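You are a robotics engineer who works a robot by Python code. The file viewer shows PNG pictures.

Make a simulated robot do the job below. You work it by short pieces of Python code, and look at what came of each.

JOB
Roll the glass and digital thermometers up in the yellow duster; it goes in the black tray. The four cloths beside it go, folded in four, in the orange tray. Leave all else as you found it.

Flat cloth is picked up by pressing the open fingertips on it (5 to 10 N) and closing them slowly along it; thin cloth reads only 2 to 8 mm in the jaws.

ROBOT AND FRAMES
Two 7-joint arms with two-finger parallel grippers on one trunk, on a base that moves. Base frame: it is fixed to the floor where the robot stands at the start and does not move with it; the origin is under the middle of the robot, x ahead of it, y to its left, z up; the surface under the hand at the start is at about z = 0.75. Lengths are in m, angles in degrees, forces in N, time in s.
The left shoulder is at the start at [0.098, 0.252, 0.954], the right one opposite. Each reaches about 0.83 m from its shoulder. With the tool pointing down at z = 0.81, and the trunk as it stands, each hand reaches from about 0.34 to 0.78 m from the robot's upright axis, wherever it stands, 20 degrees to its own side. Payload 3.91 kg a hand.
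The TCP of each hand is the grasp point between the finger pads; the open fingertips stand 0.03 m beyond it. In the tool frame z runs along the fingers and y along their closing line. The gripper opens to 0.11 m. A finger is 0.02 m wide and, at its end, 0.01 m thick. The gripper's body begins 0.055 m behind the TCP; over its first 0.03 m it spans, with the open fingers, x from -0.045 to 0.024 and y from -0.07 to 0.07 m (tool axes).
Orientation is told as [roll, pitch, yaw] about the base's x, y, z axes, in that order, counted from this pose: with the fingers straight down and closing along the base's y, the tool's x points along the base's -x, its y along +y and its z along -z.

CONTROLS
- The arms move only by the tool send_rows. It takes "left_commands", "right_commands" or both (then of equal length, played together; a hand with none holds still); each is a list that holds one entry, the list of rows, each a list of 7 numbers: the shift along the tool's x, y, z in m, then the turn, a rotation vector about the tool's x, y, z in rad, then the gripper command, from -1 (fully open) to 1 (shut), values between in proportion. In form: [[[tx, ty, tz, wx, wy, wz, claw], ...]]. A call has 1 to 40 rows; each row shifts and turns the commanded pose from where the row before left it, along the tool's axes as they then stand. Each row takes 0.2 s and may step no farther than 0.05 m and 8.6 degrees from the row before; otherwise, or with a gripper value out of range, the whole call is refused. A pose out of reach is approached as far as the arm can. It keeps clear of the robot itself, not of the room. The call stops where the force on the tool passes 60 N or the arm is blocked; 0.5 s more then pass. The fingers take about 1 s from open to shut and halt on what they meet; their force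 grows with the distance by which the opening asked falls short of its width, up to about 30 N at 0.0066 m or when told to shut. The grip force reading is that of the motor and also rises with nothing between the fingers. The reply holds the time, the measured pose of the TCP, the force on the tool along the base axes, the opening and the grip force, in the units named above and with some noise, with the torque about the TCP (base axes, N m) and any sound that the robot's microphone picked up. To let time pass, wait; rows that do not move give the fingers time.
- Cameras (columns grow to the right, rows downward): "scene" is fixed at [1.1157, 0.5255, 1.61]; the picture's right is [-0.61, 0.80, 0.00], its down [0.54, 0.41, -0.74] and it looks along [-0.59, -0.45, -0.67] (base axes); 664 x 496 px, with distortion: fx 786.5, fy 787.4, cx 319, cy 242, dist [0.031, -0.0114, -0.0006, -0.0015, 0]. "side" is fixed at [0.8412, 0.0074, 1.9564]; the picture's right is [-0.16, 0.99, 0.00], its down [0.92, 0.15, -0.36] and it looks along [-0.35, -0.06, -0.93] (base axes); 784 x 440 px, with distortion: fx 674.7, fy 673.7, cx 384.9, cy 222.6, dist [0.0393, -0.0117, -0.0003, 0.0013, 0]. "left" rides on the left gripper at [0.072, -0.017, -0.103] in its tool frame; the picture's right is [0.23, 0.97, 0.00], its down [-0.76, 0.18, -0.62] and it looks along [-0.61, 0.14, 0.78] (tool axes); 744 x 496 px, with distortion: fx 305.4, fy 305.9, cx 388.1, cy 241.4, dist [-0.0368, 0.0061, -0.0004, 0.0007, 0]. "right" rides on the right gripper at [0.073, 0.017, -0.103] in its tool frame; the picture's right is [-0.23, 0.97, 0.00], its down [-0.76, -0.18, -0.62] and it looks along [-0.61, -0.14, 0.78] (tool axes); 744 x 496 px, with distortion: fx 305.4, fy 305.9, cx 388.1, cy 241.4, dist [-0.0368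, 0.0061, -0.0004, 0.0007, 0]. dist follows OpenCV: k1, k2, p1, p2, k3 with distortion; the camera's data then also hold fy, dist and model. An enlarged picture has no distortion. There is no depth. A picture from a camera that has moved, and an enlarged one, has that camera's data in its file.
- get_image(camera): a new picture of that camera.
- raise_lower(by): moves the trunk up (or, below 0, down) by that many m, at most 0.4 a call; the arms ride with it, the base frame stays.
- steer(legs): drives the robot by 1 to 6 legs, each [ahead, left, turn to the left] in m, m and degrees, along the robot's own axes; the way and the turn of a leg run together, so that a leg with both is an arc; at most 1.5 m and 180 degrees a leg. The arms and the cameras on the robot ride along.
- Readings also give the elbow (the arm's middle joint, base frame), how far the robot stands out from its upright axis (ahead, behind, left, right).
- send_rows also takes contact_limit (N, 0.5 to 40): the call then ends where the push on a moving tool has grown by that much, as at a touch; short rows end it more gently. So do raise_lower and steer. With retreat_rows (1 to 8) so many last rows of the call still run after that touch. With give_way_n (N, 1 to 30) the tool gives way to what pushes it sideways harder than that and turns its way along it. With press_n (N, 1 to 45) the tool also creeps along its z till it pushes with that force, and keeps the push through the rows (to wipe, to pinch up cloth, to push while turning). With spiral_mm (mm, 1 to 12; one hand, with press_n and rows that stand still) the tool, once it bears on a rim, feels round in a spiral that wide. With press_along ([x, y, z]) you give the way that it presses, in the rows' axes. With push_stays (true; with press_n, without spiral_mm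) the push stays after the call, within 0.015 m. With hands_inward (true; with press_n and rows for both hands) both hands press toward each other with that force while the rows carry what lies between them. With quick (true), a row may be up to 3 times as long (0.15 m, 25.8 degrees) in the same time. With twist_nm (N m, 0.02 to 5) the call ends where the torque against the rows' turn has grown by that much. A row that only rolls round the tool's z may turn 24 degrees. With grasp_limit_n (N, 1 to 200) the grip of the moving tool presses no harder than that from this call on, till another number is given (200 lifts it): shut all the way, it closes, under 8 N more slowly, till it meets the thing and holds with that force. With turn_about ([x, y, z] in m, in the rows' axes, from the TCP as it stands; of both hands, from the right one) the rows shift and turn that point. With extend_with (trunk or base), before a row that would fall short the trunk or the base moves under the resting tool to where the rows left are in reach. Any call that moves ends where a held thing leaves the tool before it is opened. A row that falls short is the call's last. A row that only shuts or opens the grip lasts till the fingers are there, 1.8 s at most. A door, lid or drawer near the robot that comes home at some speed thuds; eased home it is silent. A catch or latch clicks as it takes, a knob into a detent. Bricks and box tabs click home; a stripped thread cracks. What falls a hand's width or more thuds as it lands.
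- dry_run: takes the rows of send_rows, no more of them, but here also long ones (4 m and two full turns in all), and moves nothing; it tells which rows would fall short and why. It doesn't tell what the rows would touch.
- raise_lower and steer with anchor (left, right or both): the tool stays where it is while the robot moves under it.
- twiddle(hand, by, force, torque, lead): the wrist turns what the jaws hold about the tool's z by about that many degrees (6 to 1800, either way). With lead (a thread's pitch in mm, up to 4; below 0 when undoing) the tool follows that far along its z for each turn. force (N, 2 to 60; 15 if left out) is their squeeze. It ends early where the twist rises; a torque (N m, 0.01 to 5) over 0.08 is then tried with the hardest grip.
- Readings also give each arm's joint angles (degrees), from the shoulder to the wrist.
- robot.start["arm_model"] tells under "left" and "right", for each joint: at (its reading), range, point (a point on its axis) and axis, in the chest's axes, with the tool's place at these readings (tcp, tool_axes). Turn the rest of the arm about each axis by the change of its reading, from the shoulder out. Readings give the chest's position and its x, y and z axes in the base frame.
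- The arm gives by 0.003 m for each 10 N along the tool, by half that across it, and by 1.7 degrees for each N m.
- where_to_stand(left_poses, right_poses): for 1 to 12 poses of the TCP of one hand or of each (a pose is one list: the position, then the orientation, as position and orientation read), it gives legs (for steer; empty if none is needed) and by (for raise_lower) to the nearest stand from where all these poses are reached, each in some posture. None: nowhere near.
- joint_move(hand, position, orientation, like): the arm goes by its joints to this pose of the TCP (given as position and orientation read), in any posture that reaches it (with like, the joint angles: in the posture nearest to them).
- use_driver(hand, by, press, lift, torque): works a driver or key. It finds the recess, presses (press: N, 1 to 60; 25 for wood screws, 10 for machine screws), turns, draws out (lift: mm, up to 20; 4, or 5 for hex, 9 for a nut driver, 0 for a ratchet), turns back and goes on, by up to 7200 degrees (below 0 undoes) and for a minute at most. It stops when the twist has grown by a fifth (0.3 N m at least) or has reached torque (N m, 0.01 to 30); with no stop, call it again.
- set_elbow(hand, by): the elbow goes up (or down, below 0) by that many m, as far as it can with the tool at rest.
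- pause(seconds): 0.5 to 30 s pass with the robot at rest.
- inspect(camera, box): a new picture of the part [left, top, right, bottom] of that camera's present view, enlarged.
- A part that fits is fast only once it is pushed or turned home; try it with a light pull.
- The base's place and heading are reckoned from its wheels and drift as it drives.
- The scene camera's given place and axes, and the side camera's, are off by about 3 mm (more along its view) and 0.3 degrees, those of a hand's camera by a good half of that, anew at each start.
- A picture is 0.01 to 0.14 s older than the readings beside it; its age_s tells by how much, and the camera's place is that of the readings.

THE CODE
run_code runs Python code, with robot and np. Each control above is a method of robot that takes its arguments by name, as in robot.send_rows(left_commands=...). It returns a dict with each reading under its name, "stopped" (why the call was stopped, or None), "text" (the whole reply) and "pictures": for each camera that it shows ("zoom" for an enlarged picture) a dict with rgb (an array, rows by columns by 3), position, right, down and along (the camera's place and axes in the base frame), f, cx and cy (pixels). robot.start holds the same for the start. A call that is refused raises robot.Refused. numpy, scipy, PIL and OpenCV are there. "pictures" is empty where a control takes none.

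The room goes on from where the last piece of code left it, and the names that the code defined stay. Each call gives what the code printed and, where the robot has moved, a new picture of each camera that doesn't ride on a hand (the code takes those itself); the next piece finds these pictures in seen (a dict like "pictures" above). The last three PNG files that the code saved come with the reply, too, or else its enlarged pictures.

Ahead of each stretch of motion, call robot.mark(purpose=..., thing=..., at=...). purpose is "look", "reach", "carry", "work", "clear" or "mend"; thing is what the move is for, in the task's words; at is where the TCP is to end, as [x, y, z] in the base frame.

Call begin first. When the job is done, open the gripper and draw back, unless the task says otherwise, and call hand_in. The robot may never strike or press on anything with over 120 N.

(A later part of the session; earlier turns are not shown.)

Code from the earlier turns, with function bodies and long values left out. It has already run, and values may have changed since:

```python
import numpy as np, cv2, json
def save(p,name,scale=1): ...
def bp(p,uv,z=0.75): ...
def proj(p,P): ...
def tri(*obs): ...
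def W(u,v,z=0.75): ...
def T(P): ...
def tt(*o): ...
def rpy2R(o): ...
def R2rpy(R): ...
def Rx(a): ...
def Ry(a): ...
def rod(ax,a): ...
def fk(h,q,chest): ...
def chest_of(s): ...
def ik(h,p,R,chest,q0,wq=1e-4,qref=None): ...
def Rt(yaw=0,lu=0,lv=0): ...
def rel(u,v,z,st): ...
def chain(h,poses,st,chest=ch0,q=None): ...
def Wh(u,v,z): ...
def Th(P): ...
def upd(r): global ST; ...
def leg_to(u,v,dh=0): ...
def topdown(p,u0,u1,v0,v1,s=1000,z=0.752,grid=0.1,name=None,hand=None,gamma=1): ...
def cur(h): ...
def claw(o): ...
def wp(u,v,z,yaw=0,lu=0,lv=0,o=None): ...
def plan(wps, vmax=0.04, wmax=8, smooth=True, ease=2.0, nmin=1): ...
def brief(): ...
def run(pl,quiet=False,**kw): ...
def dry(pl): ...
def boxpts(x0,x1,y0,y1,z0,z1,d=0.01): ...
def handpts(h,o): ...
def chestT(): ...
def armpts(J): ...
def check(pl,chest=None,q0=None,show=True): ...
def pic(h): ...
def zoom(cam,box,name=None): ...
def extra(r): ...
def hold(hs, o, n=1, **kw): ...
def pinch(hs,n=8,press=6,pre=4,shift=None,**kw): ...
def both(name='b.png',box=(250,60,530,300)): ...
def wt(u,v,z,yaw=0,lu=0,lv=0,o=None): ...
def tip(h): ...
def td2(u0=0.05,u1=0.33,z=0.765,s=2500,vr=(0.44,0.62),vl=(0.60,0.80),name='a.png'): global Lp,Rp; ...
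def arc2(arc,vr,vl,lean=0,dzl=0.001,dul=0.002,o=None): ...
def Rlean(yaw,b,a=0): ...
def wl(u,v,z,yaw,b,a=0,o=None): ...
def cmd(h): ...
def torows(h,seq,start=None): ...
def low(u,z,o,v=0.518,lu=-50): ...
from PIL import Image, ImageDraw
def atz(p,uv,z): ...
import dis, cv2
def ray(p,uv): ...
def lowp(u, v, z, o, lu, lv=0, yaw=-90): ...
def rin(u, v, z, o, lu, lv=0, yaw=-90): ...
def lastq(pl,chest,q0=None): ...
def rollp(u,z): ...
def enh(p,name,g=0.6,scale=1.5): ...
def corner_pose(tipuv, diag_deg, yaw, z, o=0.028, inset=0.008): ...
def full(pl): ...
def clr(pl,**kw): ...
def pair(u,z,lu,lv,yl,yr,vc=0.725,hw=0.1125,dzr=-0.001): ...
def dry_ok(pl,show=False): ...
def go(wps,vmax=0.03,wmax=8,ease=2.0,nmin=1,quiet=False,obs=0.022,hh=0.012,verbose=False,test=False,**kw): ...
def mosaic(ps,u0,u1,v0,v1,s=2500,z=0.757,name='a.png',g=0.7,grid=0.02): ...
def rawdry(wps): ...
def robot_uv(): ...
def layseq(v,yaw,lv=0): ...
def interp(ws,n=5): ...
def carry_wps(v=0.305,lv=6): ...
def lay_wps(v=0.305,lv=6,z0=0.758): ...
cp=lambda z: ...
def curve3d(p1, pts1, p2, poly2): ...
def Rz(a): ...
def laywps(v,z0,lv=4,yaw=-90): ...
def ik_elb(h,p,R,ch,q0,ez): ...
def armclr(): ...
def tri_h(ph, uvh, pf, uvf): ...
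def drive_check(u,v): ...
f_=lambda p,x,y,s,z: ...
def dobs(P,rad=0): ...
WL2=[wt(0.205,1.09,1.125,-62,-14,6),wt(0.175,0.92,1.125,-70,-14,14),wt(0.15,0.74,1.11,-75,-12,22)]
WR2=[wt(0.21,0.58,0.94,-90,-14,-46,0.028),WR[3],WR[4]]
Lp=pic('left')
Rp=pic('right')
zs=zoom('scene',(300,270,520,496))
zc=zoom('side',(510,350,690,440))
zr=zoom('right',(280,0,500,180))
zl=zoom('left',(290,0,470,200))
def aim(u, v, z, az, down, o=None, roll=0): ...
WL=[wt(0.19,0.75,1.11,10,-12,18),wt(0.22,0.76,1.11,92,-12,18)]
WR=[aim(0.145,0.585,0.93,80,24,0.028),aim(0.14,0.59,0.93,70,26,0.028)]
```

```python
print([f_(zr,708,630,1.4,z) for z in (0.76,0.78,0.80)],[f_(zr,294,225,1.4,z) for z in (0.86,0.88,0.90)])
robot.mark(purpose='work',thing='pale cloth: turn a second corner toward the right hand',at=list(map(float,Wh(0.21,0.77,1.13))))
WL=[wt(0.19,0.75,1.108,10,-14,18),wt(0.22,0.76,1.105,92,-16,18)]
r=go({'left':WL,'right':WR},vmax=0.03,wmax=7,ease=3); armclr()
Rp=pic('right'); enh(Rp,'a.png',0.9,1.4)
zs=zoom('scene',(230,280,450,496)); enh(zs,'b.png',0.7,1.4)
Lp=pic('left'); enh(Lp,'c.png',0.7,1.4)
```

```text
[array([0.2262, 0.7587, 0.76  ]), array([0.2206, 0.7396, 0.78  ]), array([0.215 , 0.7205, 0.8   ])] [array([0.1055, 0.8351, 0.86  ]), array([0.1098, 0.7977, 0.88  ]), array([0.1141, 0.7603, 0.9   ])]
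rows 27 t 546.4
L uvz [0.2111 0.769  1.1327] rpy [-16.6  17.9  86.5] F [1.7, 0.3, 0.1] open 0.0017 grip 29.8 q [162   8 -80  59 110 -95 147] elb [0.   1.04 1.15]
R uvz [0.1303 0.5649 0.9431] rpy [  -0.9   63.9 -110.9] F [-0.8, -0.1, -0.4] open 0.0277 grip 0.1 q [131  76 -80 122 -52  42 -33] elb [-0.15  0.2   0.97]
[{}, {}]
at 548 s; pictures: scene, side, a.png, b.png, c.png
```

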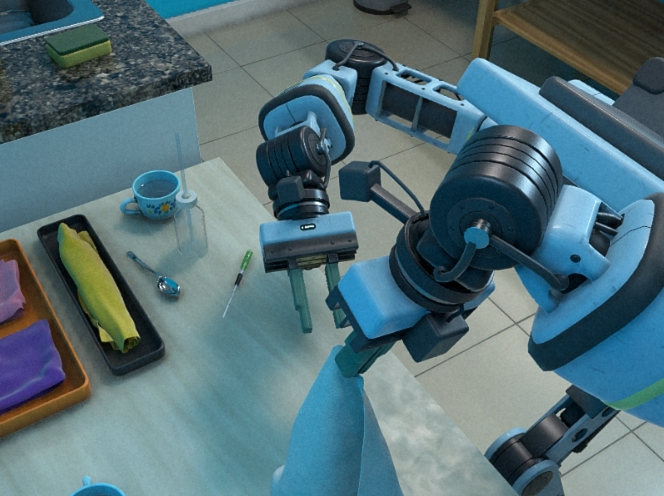

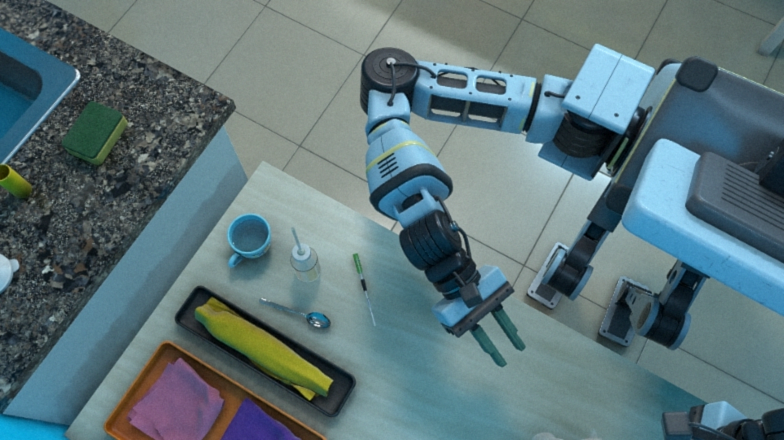

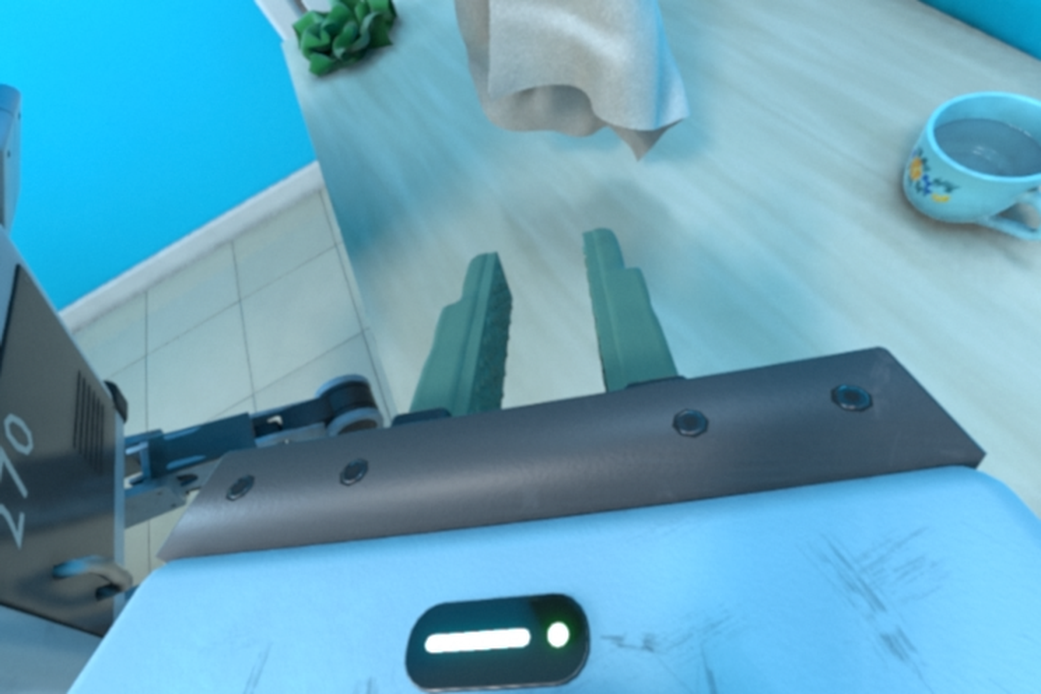

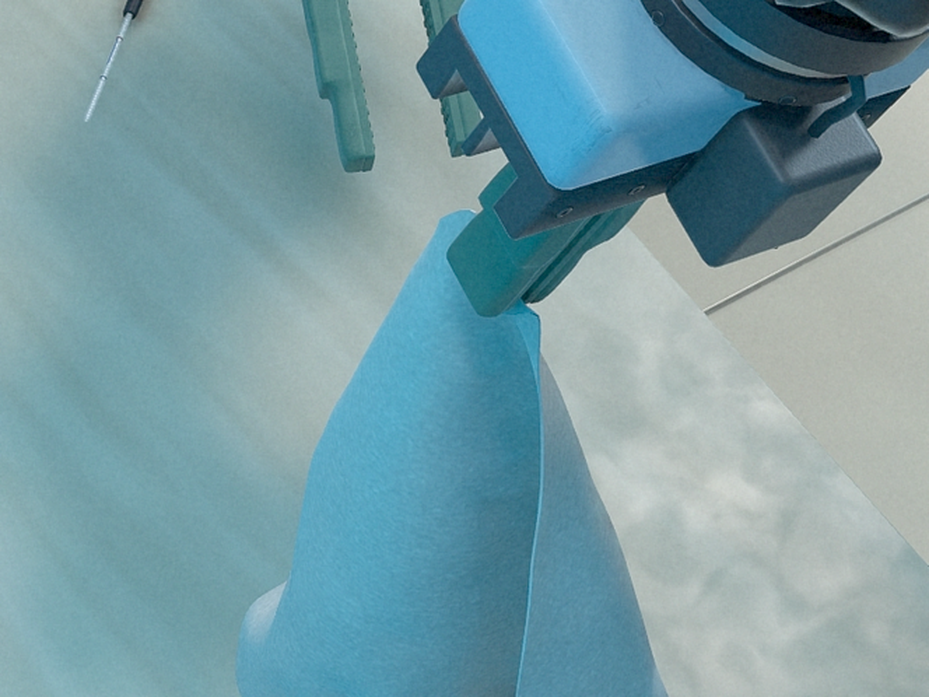

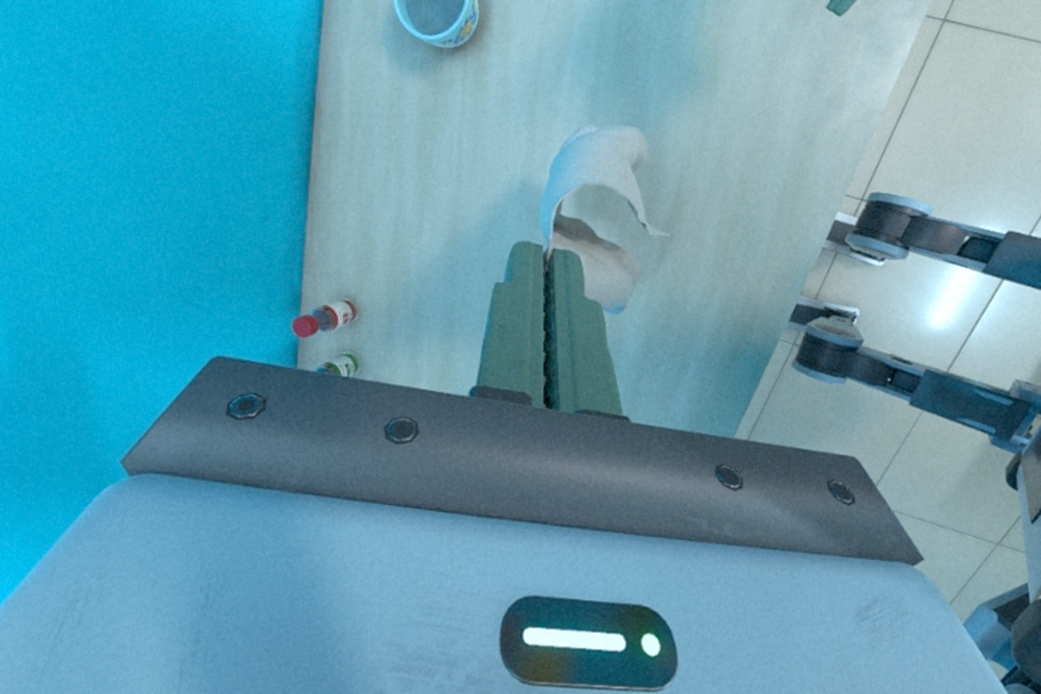

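```python
Rp=pic('right'); Lp=pic('left'); enh(Rp,'a.png',0.9,1.4); enh(Lp,'b.png',0.7,1.4)
WL=[wt(0.203,0.705,1.095,92,-16,22),wt(0.195,0.70,1.075,92,-16,22),wt(0.172,0.745,1.035,90,-14,20),wt(0.132,0.83,0.965,88,-10,18),wt(0.10,0.92,0.90,85,-6,16),wt(0.08,1.0,0.855,80,-4,14)]
WR=[aim(0.15,0.55,0.935,72,34,0.028),aim(0.155,0.545,0.937,73,38,0.028),aim(0.17,0.55,0.94,75,48,0.028),aim(0.19,0.60,0.94,78,62,0.028),aim(0.20,0.68,0.925,80,74,0.028),aim(0.20,0.76,0.90,80,82,0.028)]
pl=go({'left':WL,'right':WR},vmax=0.025,test=True)
```

```text
left hand {} arm {'fridge': 0.021} zmin 0.852 ikerr 0.0000 qmin [142.   4. -85.  57. 108. -94. 141.] qmax [162.  63. -79. 123. 110. -85. 162.]
right hand {} arm {} zmin 0.899 ikerr 0.0000 qmin [131.  15. -93.  79. -68.  44. -36.] qmax [149.  77. -79. 121. -51.  88. -14.]
hand-hand 0.158

dry 21 every row is in reach
at 549 s; pictures: scene, side, a.png, b.png
```

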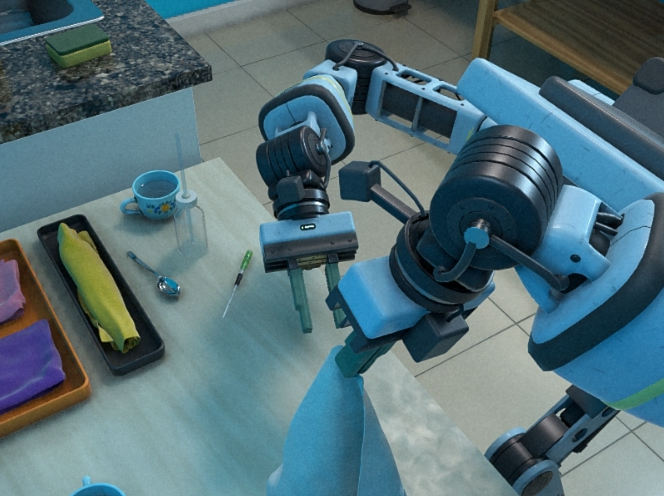

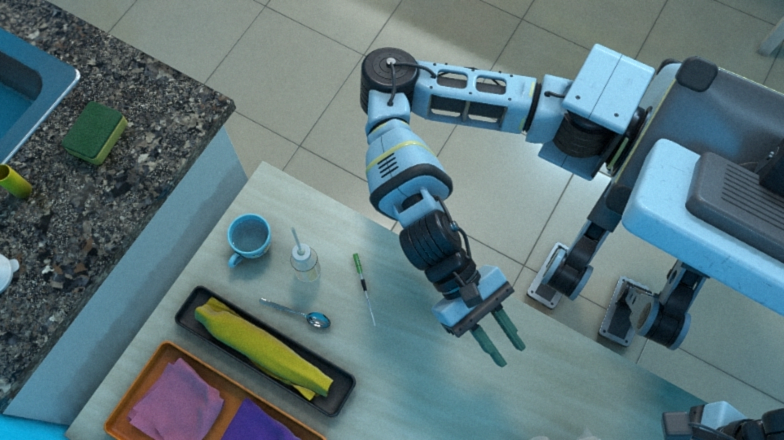

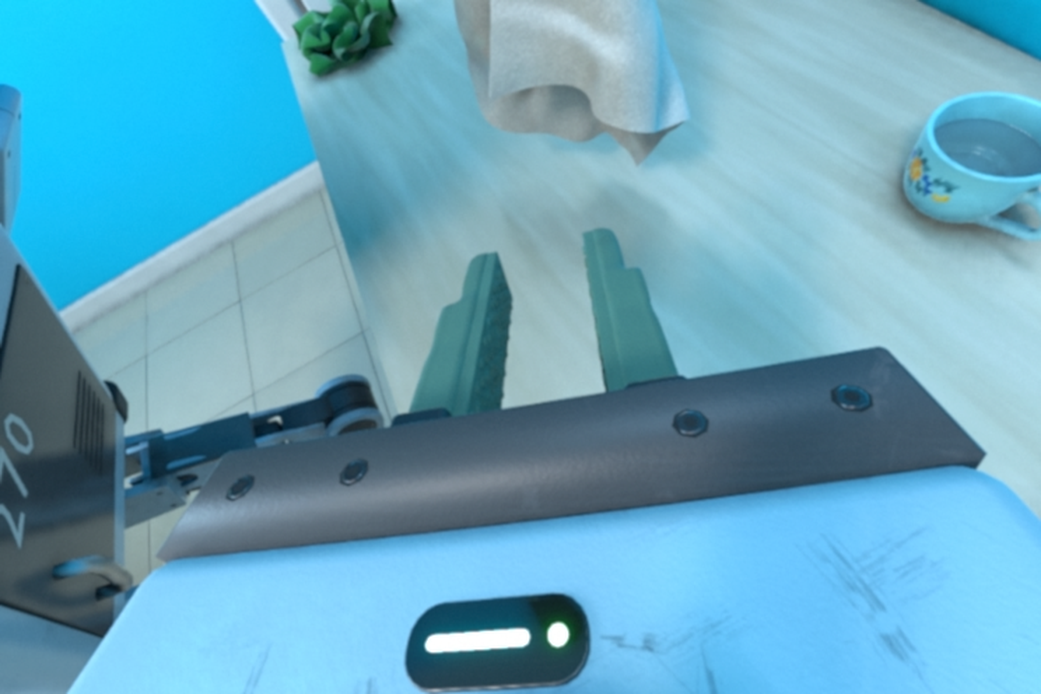

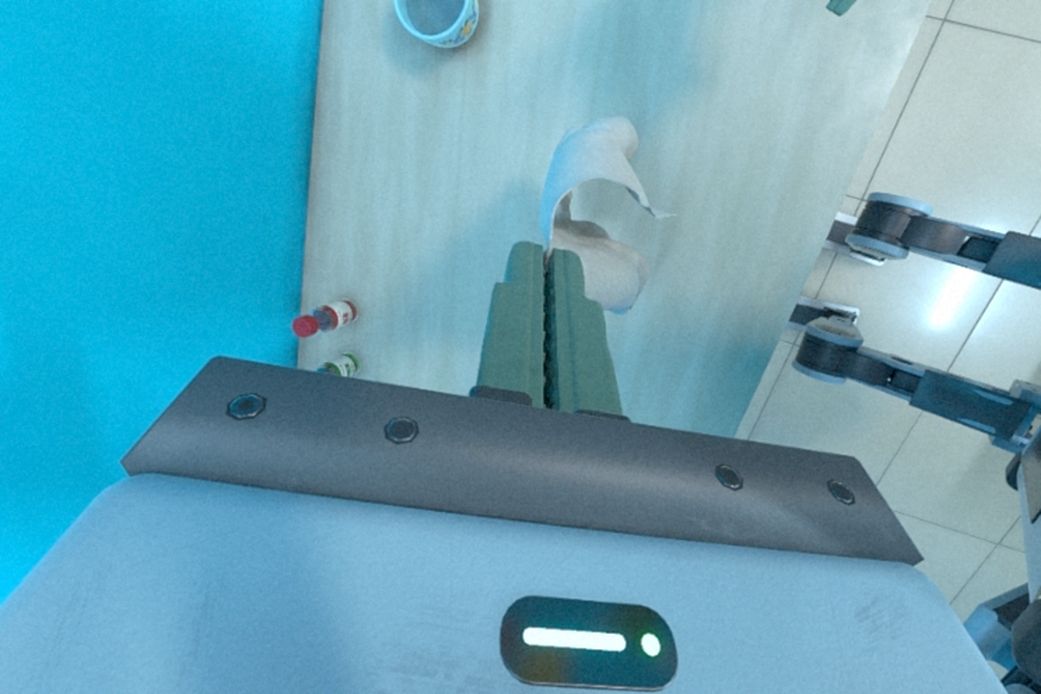

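```python
zl=zoom('left',(380,70,510,235)); zr=zoom('right',(300,0,500,130))
enh(zl,'a.png',1.0,1.6); enh(zr,'b.png',1.2,1.4)
import time
ps=[]
for i in range(4):
    p=zoom('left',(380,70,510,235)); ps.append(p['rgb'])
Image.fromarray(np.hstack(ps)).save('c.png')
```

```text
at 549 s; pictures: a.png, b.png
```

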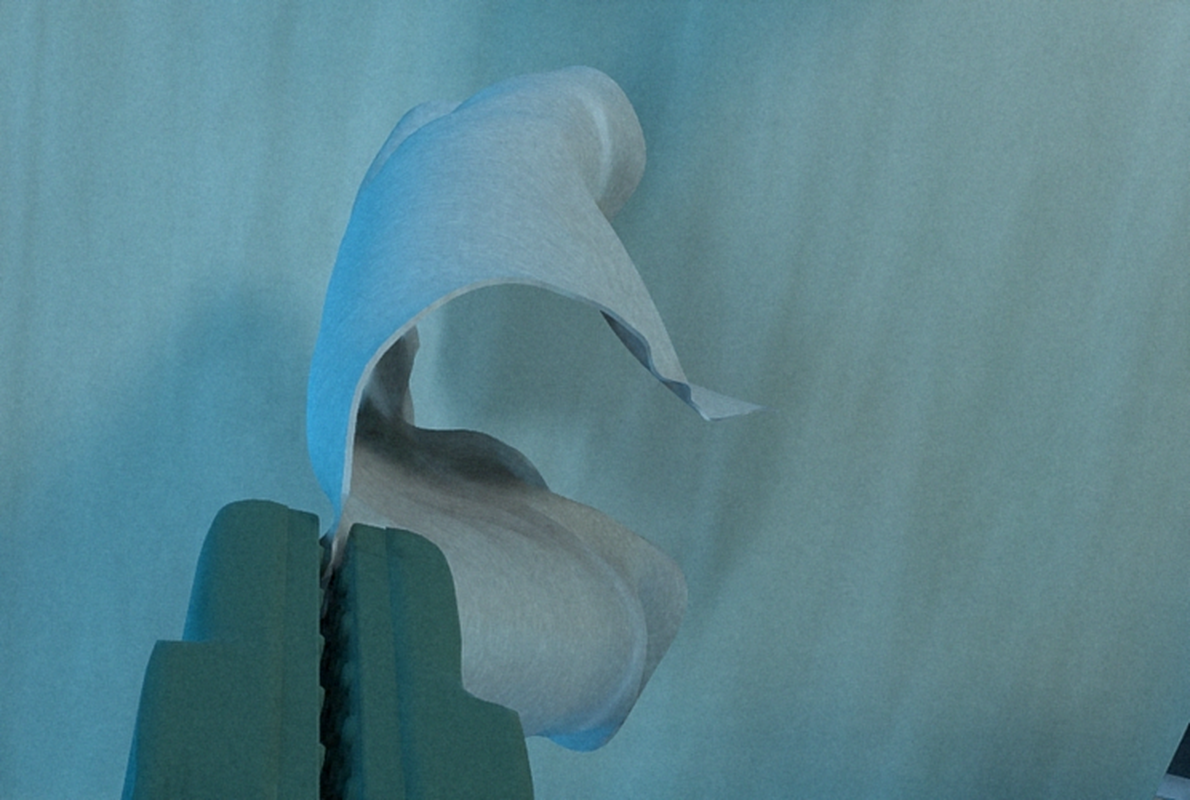

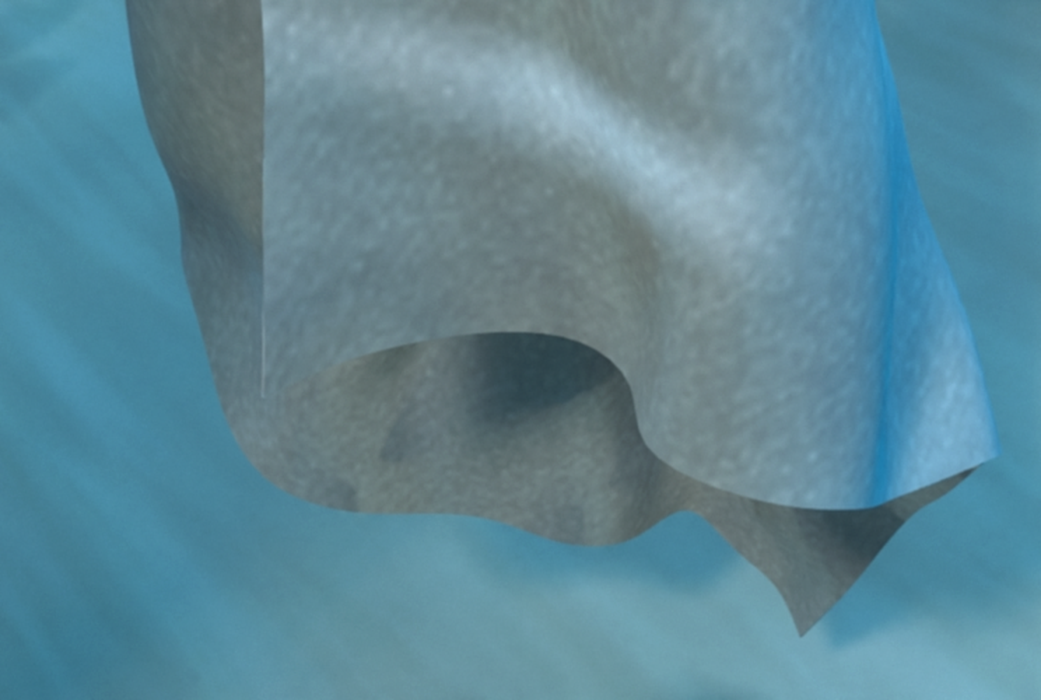

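```python
X,err=tri((zl,(765/1.6,408/1.6)),(zr,(263/1.4,398/1.4))); print('D',Th(X).round(4),err)
# DC edge seen in right picture, matched against its outline in the left picture
dc_l=np.array([(765,408),(720,393),(688,382),(672,335),(640,270),(607,218),(590,190)])/1.6
dc_r=np.array([(263,398),(300,380),(350,359),(420,342),(520,331),(600,348)])/1.4
print(curve3d(zr,dc_r,zl,dc_l))
ad_l=np.array([(765,408),(740,414),(708,419),(690,403),(655,372),(650,350),(603,308),(560,288)])/1.6
ad_r=np.array([(263,398),(263,300),(263,200),(264,100),(263,5)])/1.4
print(curve3d(zr,ad_r,zl,ad_l))
```

```text
D [0.1646 0.7298 0.9009] [0.001, 0.001]
[0.1657 0.7299 0.9006] [0.0, 0.0] [472. 253.]
[0.1719 0.7295 0.9006] [0.0, 0.0] [456. 248.]
[0.1803 0.7289 0.9002] [0.0001, 0.0001] [433. 240.]
[0.1891 0.7195 0.9037] [0.0001, 0.0001] [419. 207.]
[0.2008 0.7077 0.9059] [0.0001, 0.0001] [396. 163.]
[0.2096 0.7003 0.9029] [0.0, 0.0] [379. 136.]
[array([0.1657, 0.7299, 0.9006]), array([0.1719, 0.7295, 0.9006]), array([0.1803, 0.7289, 0.9002]), array([0.1891, 0.7195, 0.9037]), array([0.2008, 0.7077, 0.9059]), array([0.2096, 0.7003, 0.9029])]
[0.1658 0.7312 0.8997] [0.0, 0.0] [471. 257.]
[0.1713 0.7336 0.9118] [0.0, 0.0] [456. 260.]
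[0.1762 0.7352 0.9235] [0.0, 0.0] [442. 262.]
[0.1802 0.7336 0.9358] [0.0, 0.0] [434. 254.]
[0.1834 0.7323 0.9463] [0.0, 0.0] [427. 248.]
[array([0.1658, 0.7312, 0.8997]), array([0.1713, 0.7336, 0.9118]), array([0.1762, 0.7352, 0.9235]), array([0.1802, 0.7336, 0.9358]), array([0.1834, 0.7323, 0.9463])]
at 549 s; pictures: none, as the robot has not moved
```

```python
for az,dn in [(30,35),(20,40),(10,45),(20,55),(0,55)]:
    a=np.radians(az); d_=np.radians(dn); zz=np.array([np.cos(d_)*np.cos(a),np.cos(d_)*np.sin(a),-np.sin(d_)])
    G=np.array([0.182,0.729,0.903]); Pp=G-0.05*zz
    WR=[aim(0.135,0.65,0.935,(70+az)/2,(26+dn)/2,0.036),aim(*Pp,az,dn,0.036),aim(*G,az,dn,0.036)]
    print('---',az,dn)
    pl=plan({'right':WR},vmax=0.03); c=clr(pl); print(c['text'].split('\n')[0],c['hh']); dry_ok(pl,show=True)
```

```text
--- 30 35
right hand {} arm {} zmin 0.895 ikerr 0.0000 qmin [ 132.   39.  -87.  124. -128.   38.  -28.] qmax [142.  76. -81. 138. -56.  72.  72.] 0.096
dry 9 every row is in reach

--- 20 40
right hand {} arm {} zmin 0.895 ikerr 0.0000 qmin [ 132.   33.  -89.  124. -123.   39.  -29.] qmax [148.  76. -81. 138. -56.  81.  82.] 0.083
dry 11 every row is in reach

--- 10 45
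right hand {} arm {} zmin 0.896 ikerr 0.0000 qmin [ 132.   27.  -91.  122. -116.   39.  -28.] qmax [151.  76. -81. 138. -56.  88.  89.] 0.071
dry 12 every row is in reach

--- 20 55
right hand {} arm {} zmin 0.897 ikerr 0.0000 qmin [ 132.   30.  -93.  116. -101.   41.  -28.] qmax [155.  76. -81. 133. -56.  79.  71.] 0.046
dry 11 every row is in reach

--- 0 55
right hand {} arm {} zmin 0.897 ikerr 0.0000 qmin [ 132.   22.  -93.  113. -106.   40.  -29.] qmax [156.  76. -81. 137. -56.  91.  92.] 0.046
dry 14 every row is in reach
at 549 s; pictures: scene, side
```

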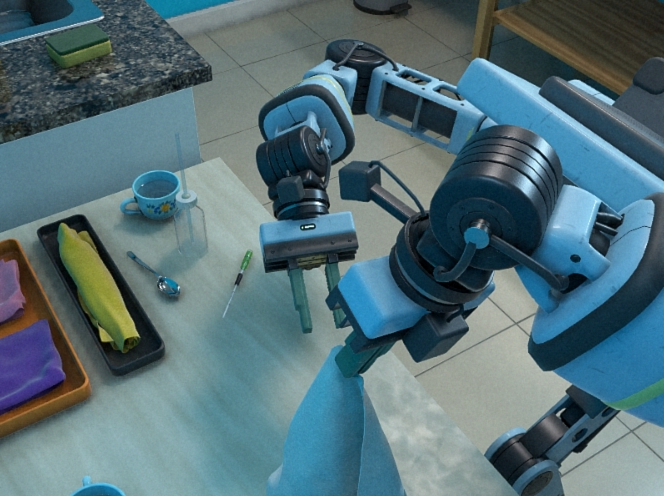

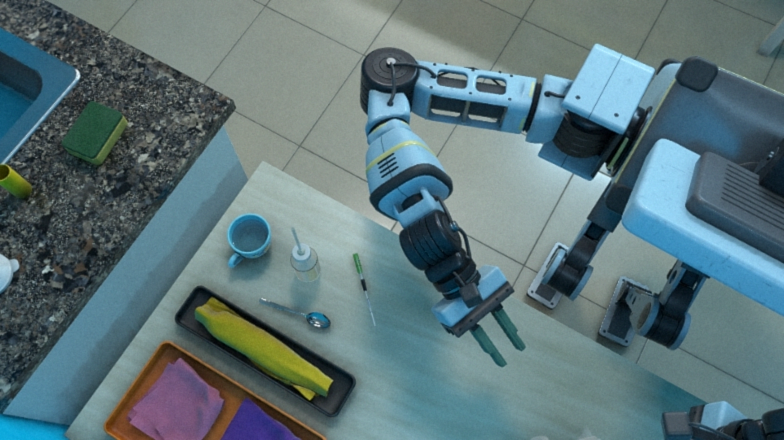

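```python
for az,dn in [(25,20),(20,25),(15,30),(25,28)]:
    a=np.radians(az); d_=np.radians(dn); zz=np.array([np.cos(d_)*np.cos(a),np.cos(d_)*np.sin(a),-np.sin(d_)])
    G=np.array([0.182,0.729,0.908]); Pp=G-0.045*zz
    WR=[aim(0.137,0.66,0.93,(70+az)/2,(26+dn)/2,0.036),aim(*Pp,az,dn,0.036),aim(*G,az,dn,0.036)]
    print('---',az,dn)
    pl=plan({'right':WR},vmax=0.03); c=clr(pl); print(c['text'].split('\n')[0],c['hh']); dry_ok(pl,show=True)
```

```text
--- 25 20
right hand {} arm {} zmin 0.895 ikerr 0.0104 qmin [ 108.   34.  -83.  124. -157.   33.  -29.] qmax [134.  76. -60. 143. -56.  89.  67.] 0.132
dry 10 right hand would fall short: row 6, 7 (row 6: joint 4 at its end (1 is at the shoulder); short by 0.014 m and 5.0 degrees; another posture of the arm reaches the last pose; with extend_with the robot looks for a place from which the rows are in reach)

--- 20 25
right hand {} arm {} zmin 0.899 ikerr 0.0035 qmin [ 126.   34.  -83.  124. -148.   35.  -28.] qmax [135.  76. -73. 143. -56.  91.  82.] 0.118
dry 10 every row is in reach

--- 15 30
right hand {} arm {} zmin 0.899 ikerr 0.0000 qmin [ 132.   31.  -87.  124. -139.   36.  -29.] qmax [140.  76. -80. 143. -56.  92.  90.] 0.105
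dry 11 every row is in reach

--- 25 28
right hand {} arm {} zmin 0.899 ikerr 0.0000 qmin [ 132.   38.  -84.  124. -141.   36.  -29.] qmax [136.  76. -80. 142. -56.  80.  80.] 0.111
dry 10 every row is in reach
at 549 s; pictures: scene, side
```

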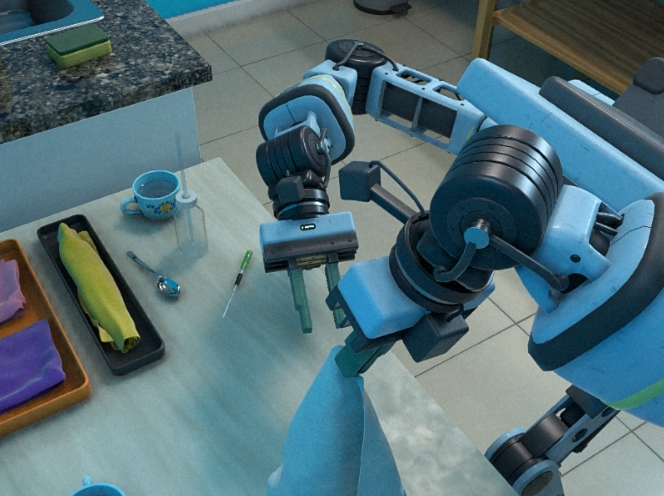

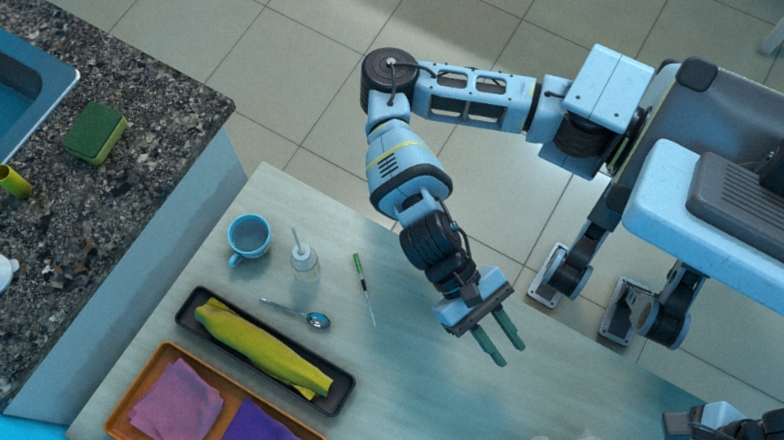

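```python
az,dn=22,29
a=np.radians(az); d_=np.radians(dn); zz=np.array([np.cos(d_)*np.cos(a),np.cos(d_)*np.sin(a),-np.sin(d_)])
G=np.array([0.183,0.730,0.907]); Pp=G-0.038*zz
robot.mark(purpose='reach',thing='pale cloth, second corner',at=list(map(float,Wh(*aim(*G,az,dn)[0]))))
r=go({'right':[aim(0.138,0.66,0.93,46,28,0.034),aim(*Pp,az,dn,0.034)]},vmax=0.025,wmax=6,verbose=True); armclr()
zr2=zoom('right',(290,60,500,260)); enh(zr2,'a.png',1.1,1.3)
zl2=zoom('left',(400,70,560,220)); enh(zl2,'b.png',1.0,1.3)
```

```text
right hand {} arm {} zmin 0.917 ikerr 0.0000 qmin [ 132.   38.  -84.  124. -135.   35.  -30.] qmax [138.  76. -81. 142. -55.  83.  84.]
left hand {} arm {} zmin 1.100 ikerr 0.0000 qmin [162.   8. -80.  59. 110. -95. 147.] qmax [162.   8. -80.  59. 110. -95. 147.]
hand-hand 0.130

rows 11 t 551.8
L uvz [0.2114 0.7689 1.1329] rpy [-16.6  17.9  86.4] F [1.7, 0.2, 0.2] open 0.0017 grip 29.9 q [162   8 -80  59 110 -95 147] elb [0.   1.04 1.15]
R uvz [0.1276 0.7067 0.94  ] rpy [  -0.2   61.2 -158.2] F [-0.7, -0.3, -0.1] open 0.0339 grip 0.1 q [ 144   38  -89  139 -135   80   87] elb [0.01 0.34 1.03]
[{}, {}]
at 552 s; pictures: scene, side, a.png, b.png
```

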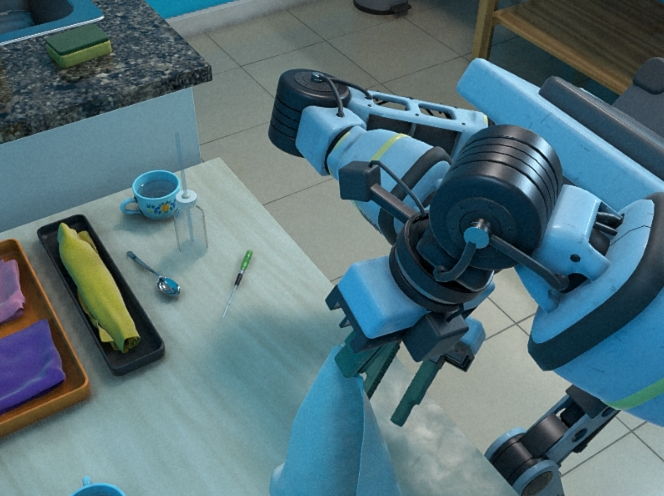

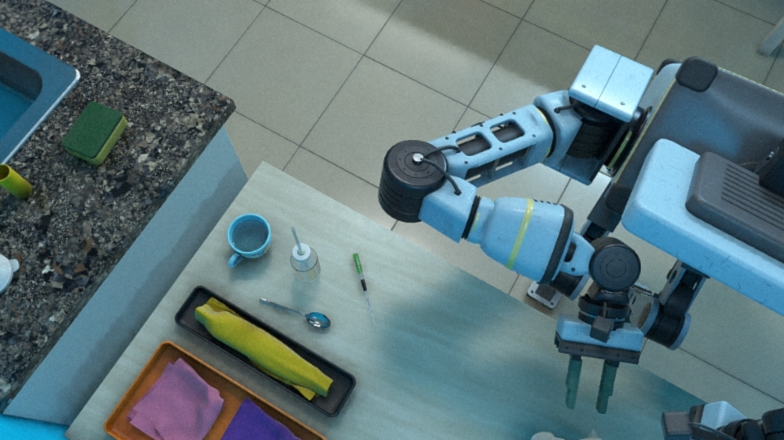

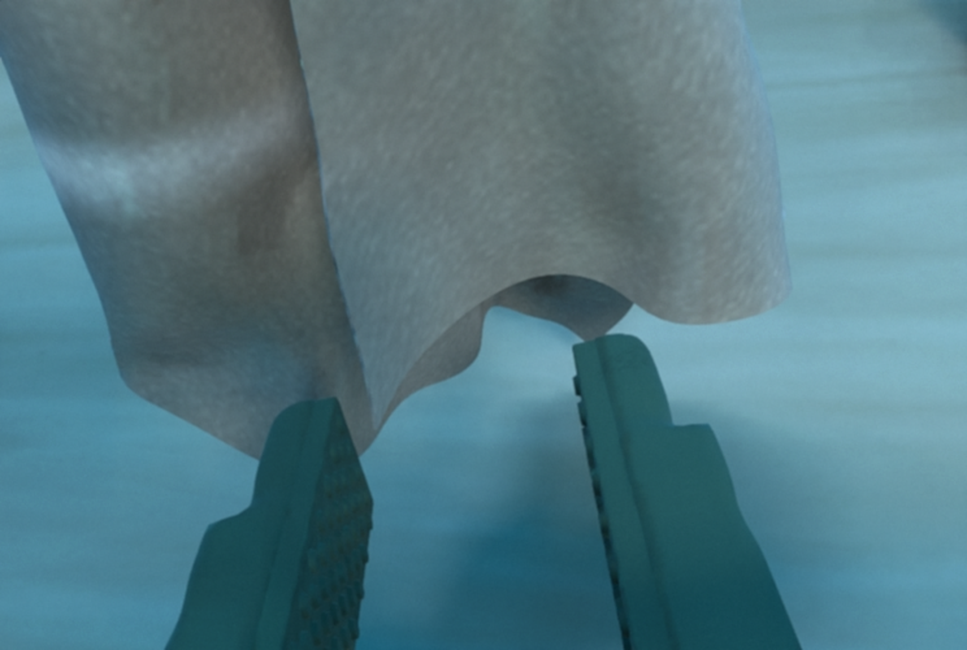

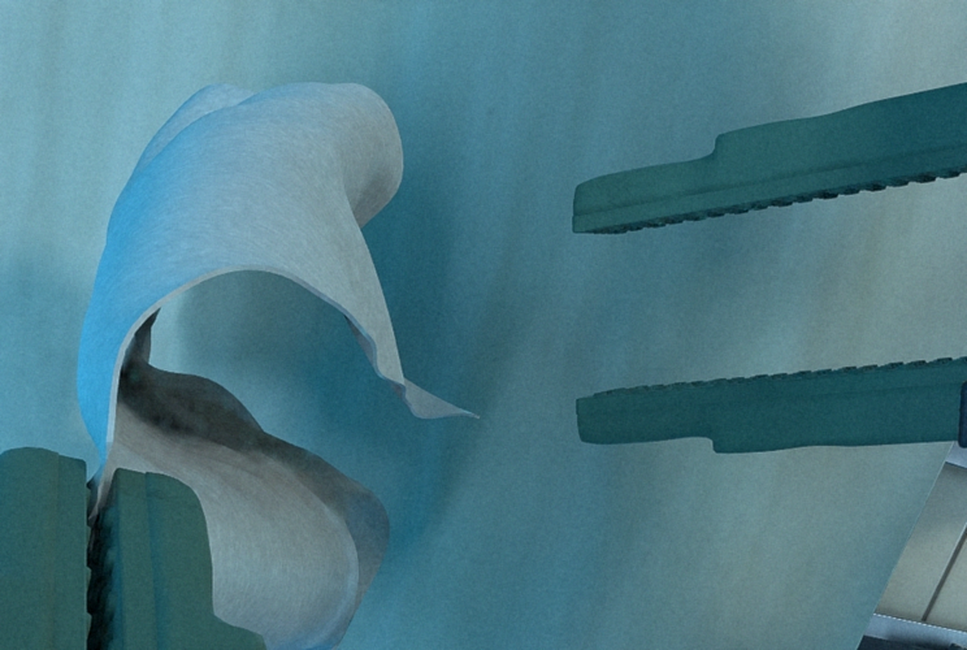

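```python
X,err=tri((zl2,(480/1.3,417/1.3)),(zr2,(376/1.3,428/1.3))); print('D both',Th(X).round(4),err)
X2,err=tri((zr,(263/1.4,398/1.4)),(zr2,(376/1.3,428/1.3))); print('D right only',Th(X2).round(4),err)
p_,R_=cur('right'); tp=tip('right')
for nm,Y in (('both',X),('right',X2)): print(nm,(R_.T@(Th(Y)-tp)).round(4))
# where the left camera expects the right fingertips
for sy in (-1,1):
    P=tp+R_@np.array([0.01,sy*0.017,0]); print(sy,(proj(zl2,np.array([Wh(*P)]))[0]*1.3).round())
ad_r=np.array([(376,428),(362,372),(345,300),(328,230),(315,130)])/1.3
ad_l=np.array([(480,417),(450,416),(415,417),(405,398),(376,368),(372,345),(345,313),(300,283)])/1.3
o1=curve3d(zr2,ad_r,zl2,ad_l); print([(R_.T@(x-tp)).round(4) for x in o1])
dc_r=np.array([(376,428),(400,382),(440,338),(490,297),(555,274)])/1.3
dc_l=np.array([(480,417),(440,398),(403,378),(392,330),(375,270),(358,222),(345,190)])/1.3
o2=curve3d(zr2,dc_r,zl2,dc_l); print([(R_.T@(x-tp)).round(4) for x in o2])
```

```text
D both [0.1607 0.7412 0.9047] [0.0007, 0.0007]
D right only [0.1691 0.748  0.8887] [0.0004, 0.0004]
both [-0.01   -0.0196  0.0253]
right [-0.019  -0.0227  0.042 ]
-1 [547. 402.]
1 [542. 244.]
[0.1633 0.7427 0.9003] [0.0, 0.0] [358. 320.]
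[0.1678 0.7432 0.9122] [0.0, 0.0] [347. 320.]
[0.1736 0.7442 0.9247] [0.0, 0.0] [330. 320.]
[0.1777 0.7445 0.9368] [0.0, 0.0] [319. 320.]
[0.181  0.7415 0.9539] [0.0, 0.0] [313. 309.]
[array([-0.0124, -0.02  ,  0.03  ]), array([ 0.0002, -0.0188,  0.0281]), array([ 0.0139, -0.0176,  0.0271]), array([ 0.0264, -0.0163,  0.0247]), array([ 0.0423, -0.0123,  0.0181])]
[0.162  0.7415 0.9029] [0.0, 0.0] [364. 318.]
[0.1722 0.7397 0.9031] [0.0, 0.0] [336. 305.]
[0.183  0.735  0.9025] [0.0, 0.0] [308. 282.]
[0.1891 0.7256 0.9084] [0.0001, 0.0001] [300. 247.]
[0.196  0.7152 0.9075] [0.0001, 0.0001] [289. 209.]
[array([-0.0109, -0.0194,  0.0273]), array([-0.0065, -0.0139,  0.0349]), array([-0.003 , -0.0055,  0.0424]), array([0.0032, 0.0055, 0.0414]), array([0.0036, 0.0177, 0.044 ])]
at 552 s; pictures: none, as the robot has not moved
```

```python
ims=[]
for i in range(5):
    r=upd(robot.pause(seconds=0.7))
    p=zoom('left',(440,130,520,190)); ims.append(cv2.resize(p['rgb'],None,fx=0.4,fy=0.4,interpolation=cv2.INTER_AREA))
Image.fromarray(np.hstack(ims)).save('c.png')
zr2=zoom('right',(290,60,500,260)); enh(zr2,'a.png',1.1,1.3)
zl2=zoom('left',(400,70,560,220)); enh(zl2,'b.png',1.0,1.3)
```

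```text
at 555 s; pictures: scene, side, c.png, a.png, b.png
```

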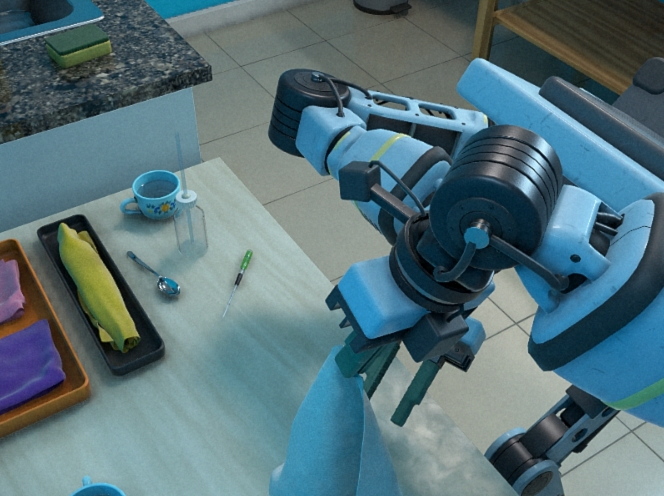

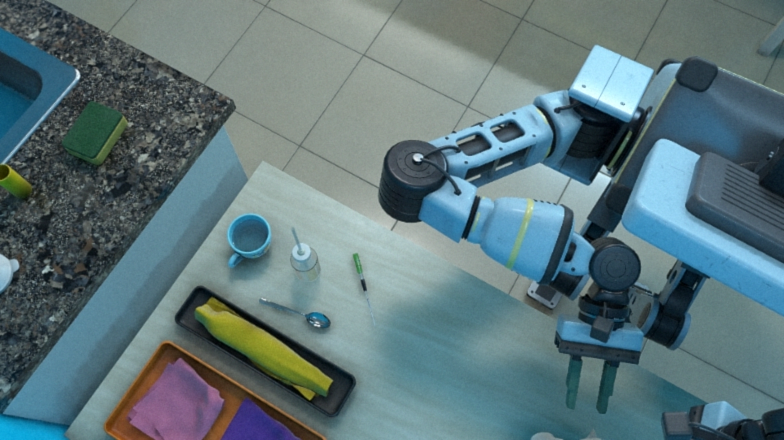

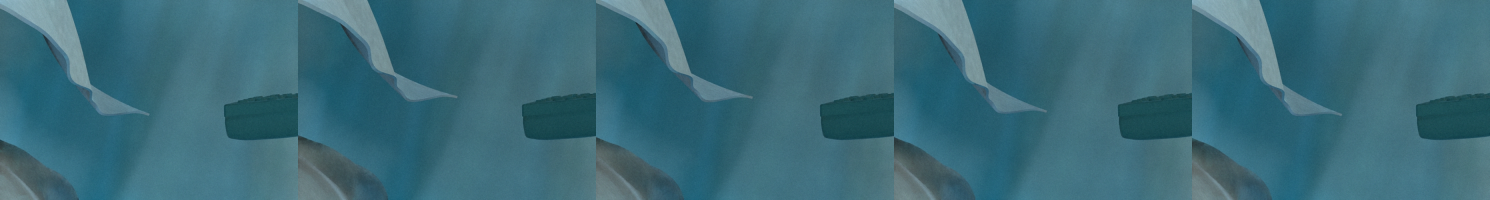

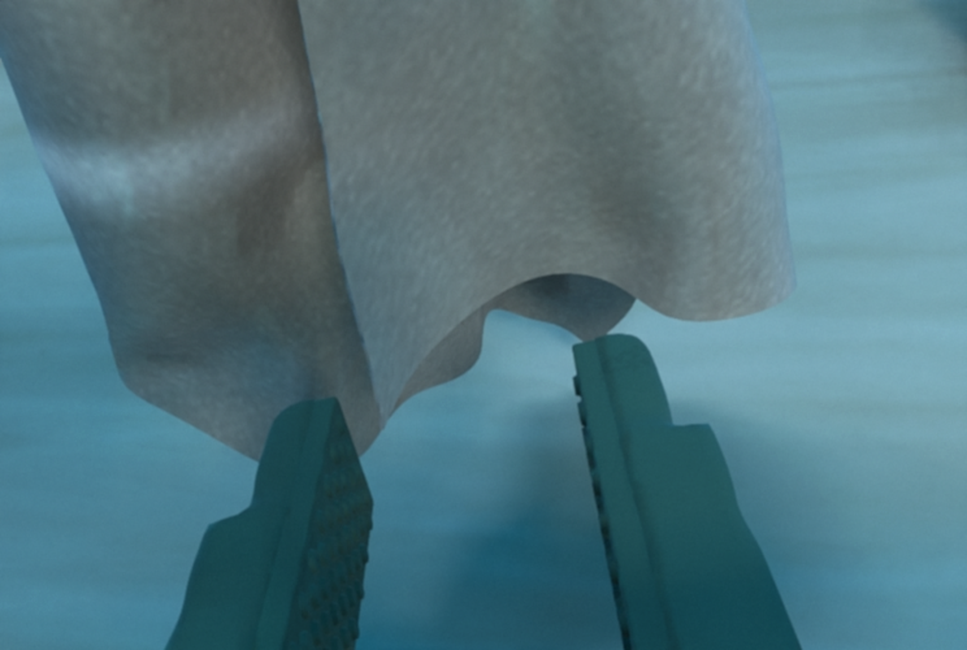

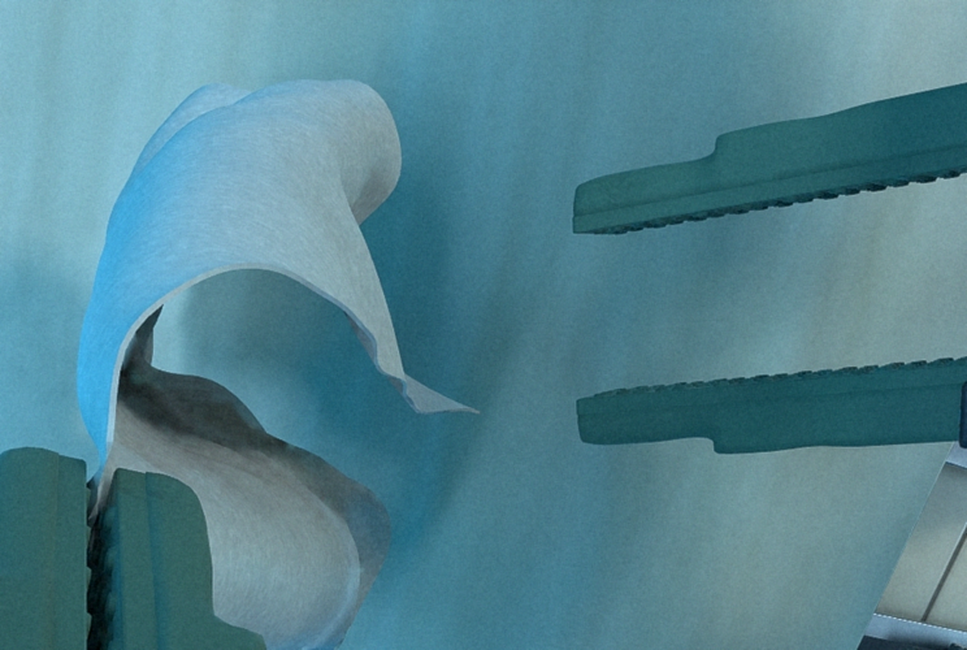

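```python
r=go({'right':[aim(0.162,0.7355,0.913,16,29,0.03),aim(0.188,0.7425,0.900,14,29,0.028)]},vmax=0.012,wmax=5,verbose=True)
zr3=zoom('right',(290,60,500,260)); enh(zr3,'a.png',1.1,1.3)
zl3=zoom('left',(400,70,560,220)); enh(zl3,'b.png',1.0,1.3)
```

```text
right hand {} arm {} zmin 0.891 ikerr 0.0000 qmin [ 141.   28.  -93.  130. -140.   81.   88.] qmax [ 143.   37.  -89.  139. -135.   87.   94.]
left hand {} arm {} zmin 1.100 ikerr 0.0000 qmin [162.   8. -80.  58. 110. -95. 147.] qmax [162.   8. -80.  58. 110. -95. 147.]
hand-hand 0.104

rows 7 t 557.3
L uvz [0.2114 0.7691 1.1328] rpy [-16.6  17.9  86.4] F [1.6, 0.2, 0.3] open 0.0017 grip 29.9 q [161   8 -80  59 110 -94 147] elb [0.   1.04 1.15]
R uvz [0.1624 0.7364 0.9146] rpy [   0.3   60.8 -165.9] F [-0.9, -0.3, -0.1] open 0.0277 grip 0.0 q [ 141   28  -93  130 -140   86   93] elb [0.04 0.39 1.03]
at 558 s; pictures: scene, side, a.png, b.png
```

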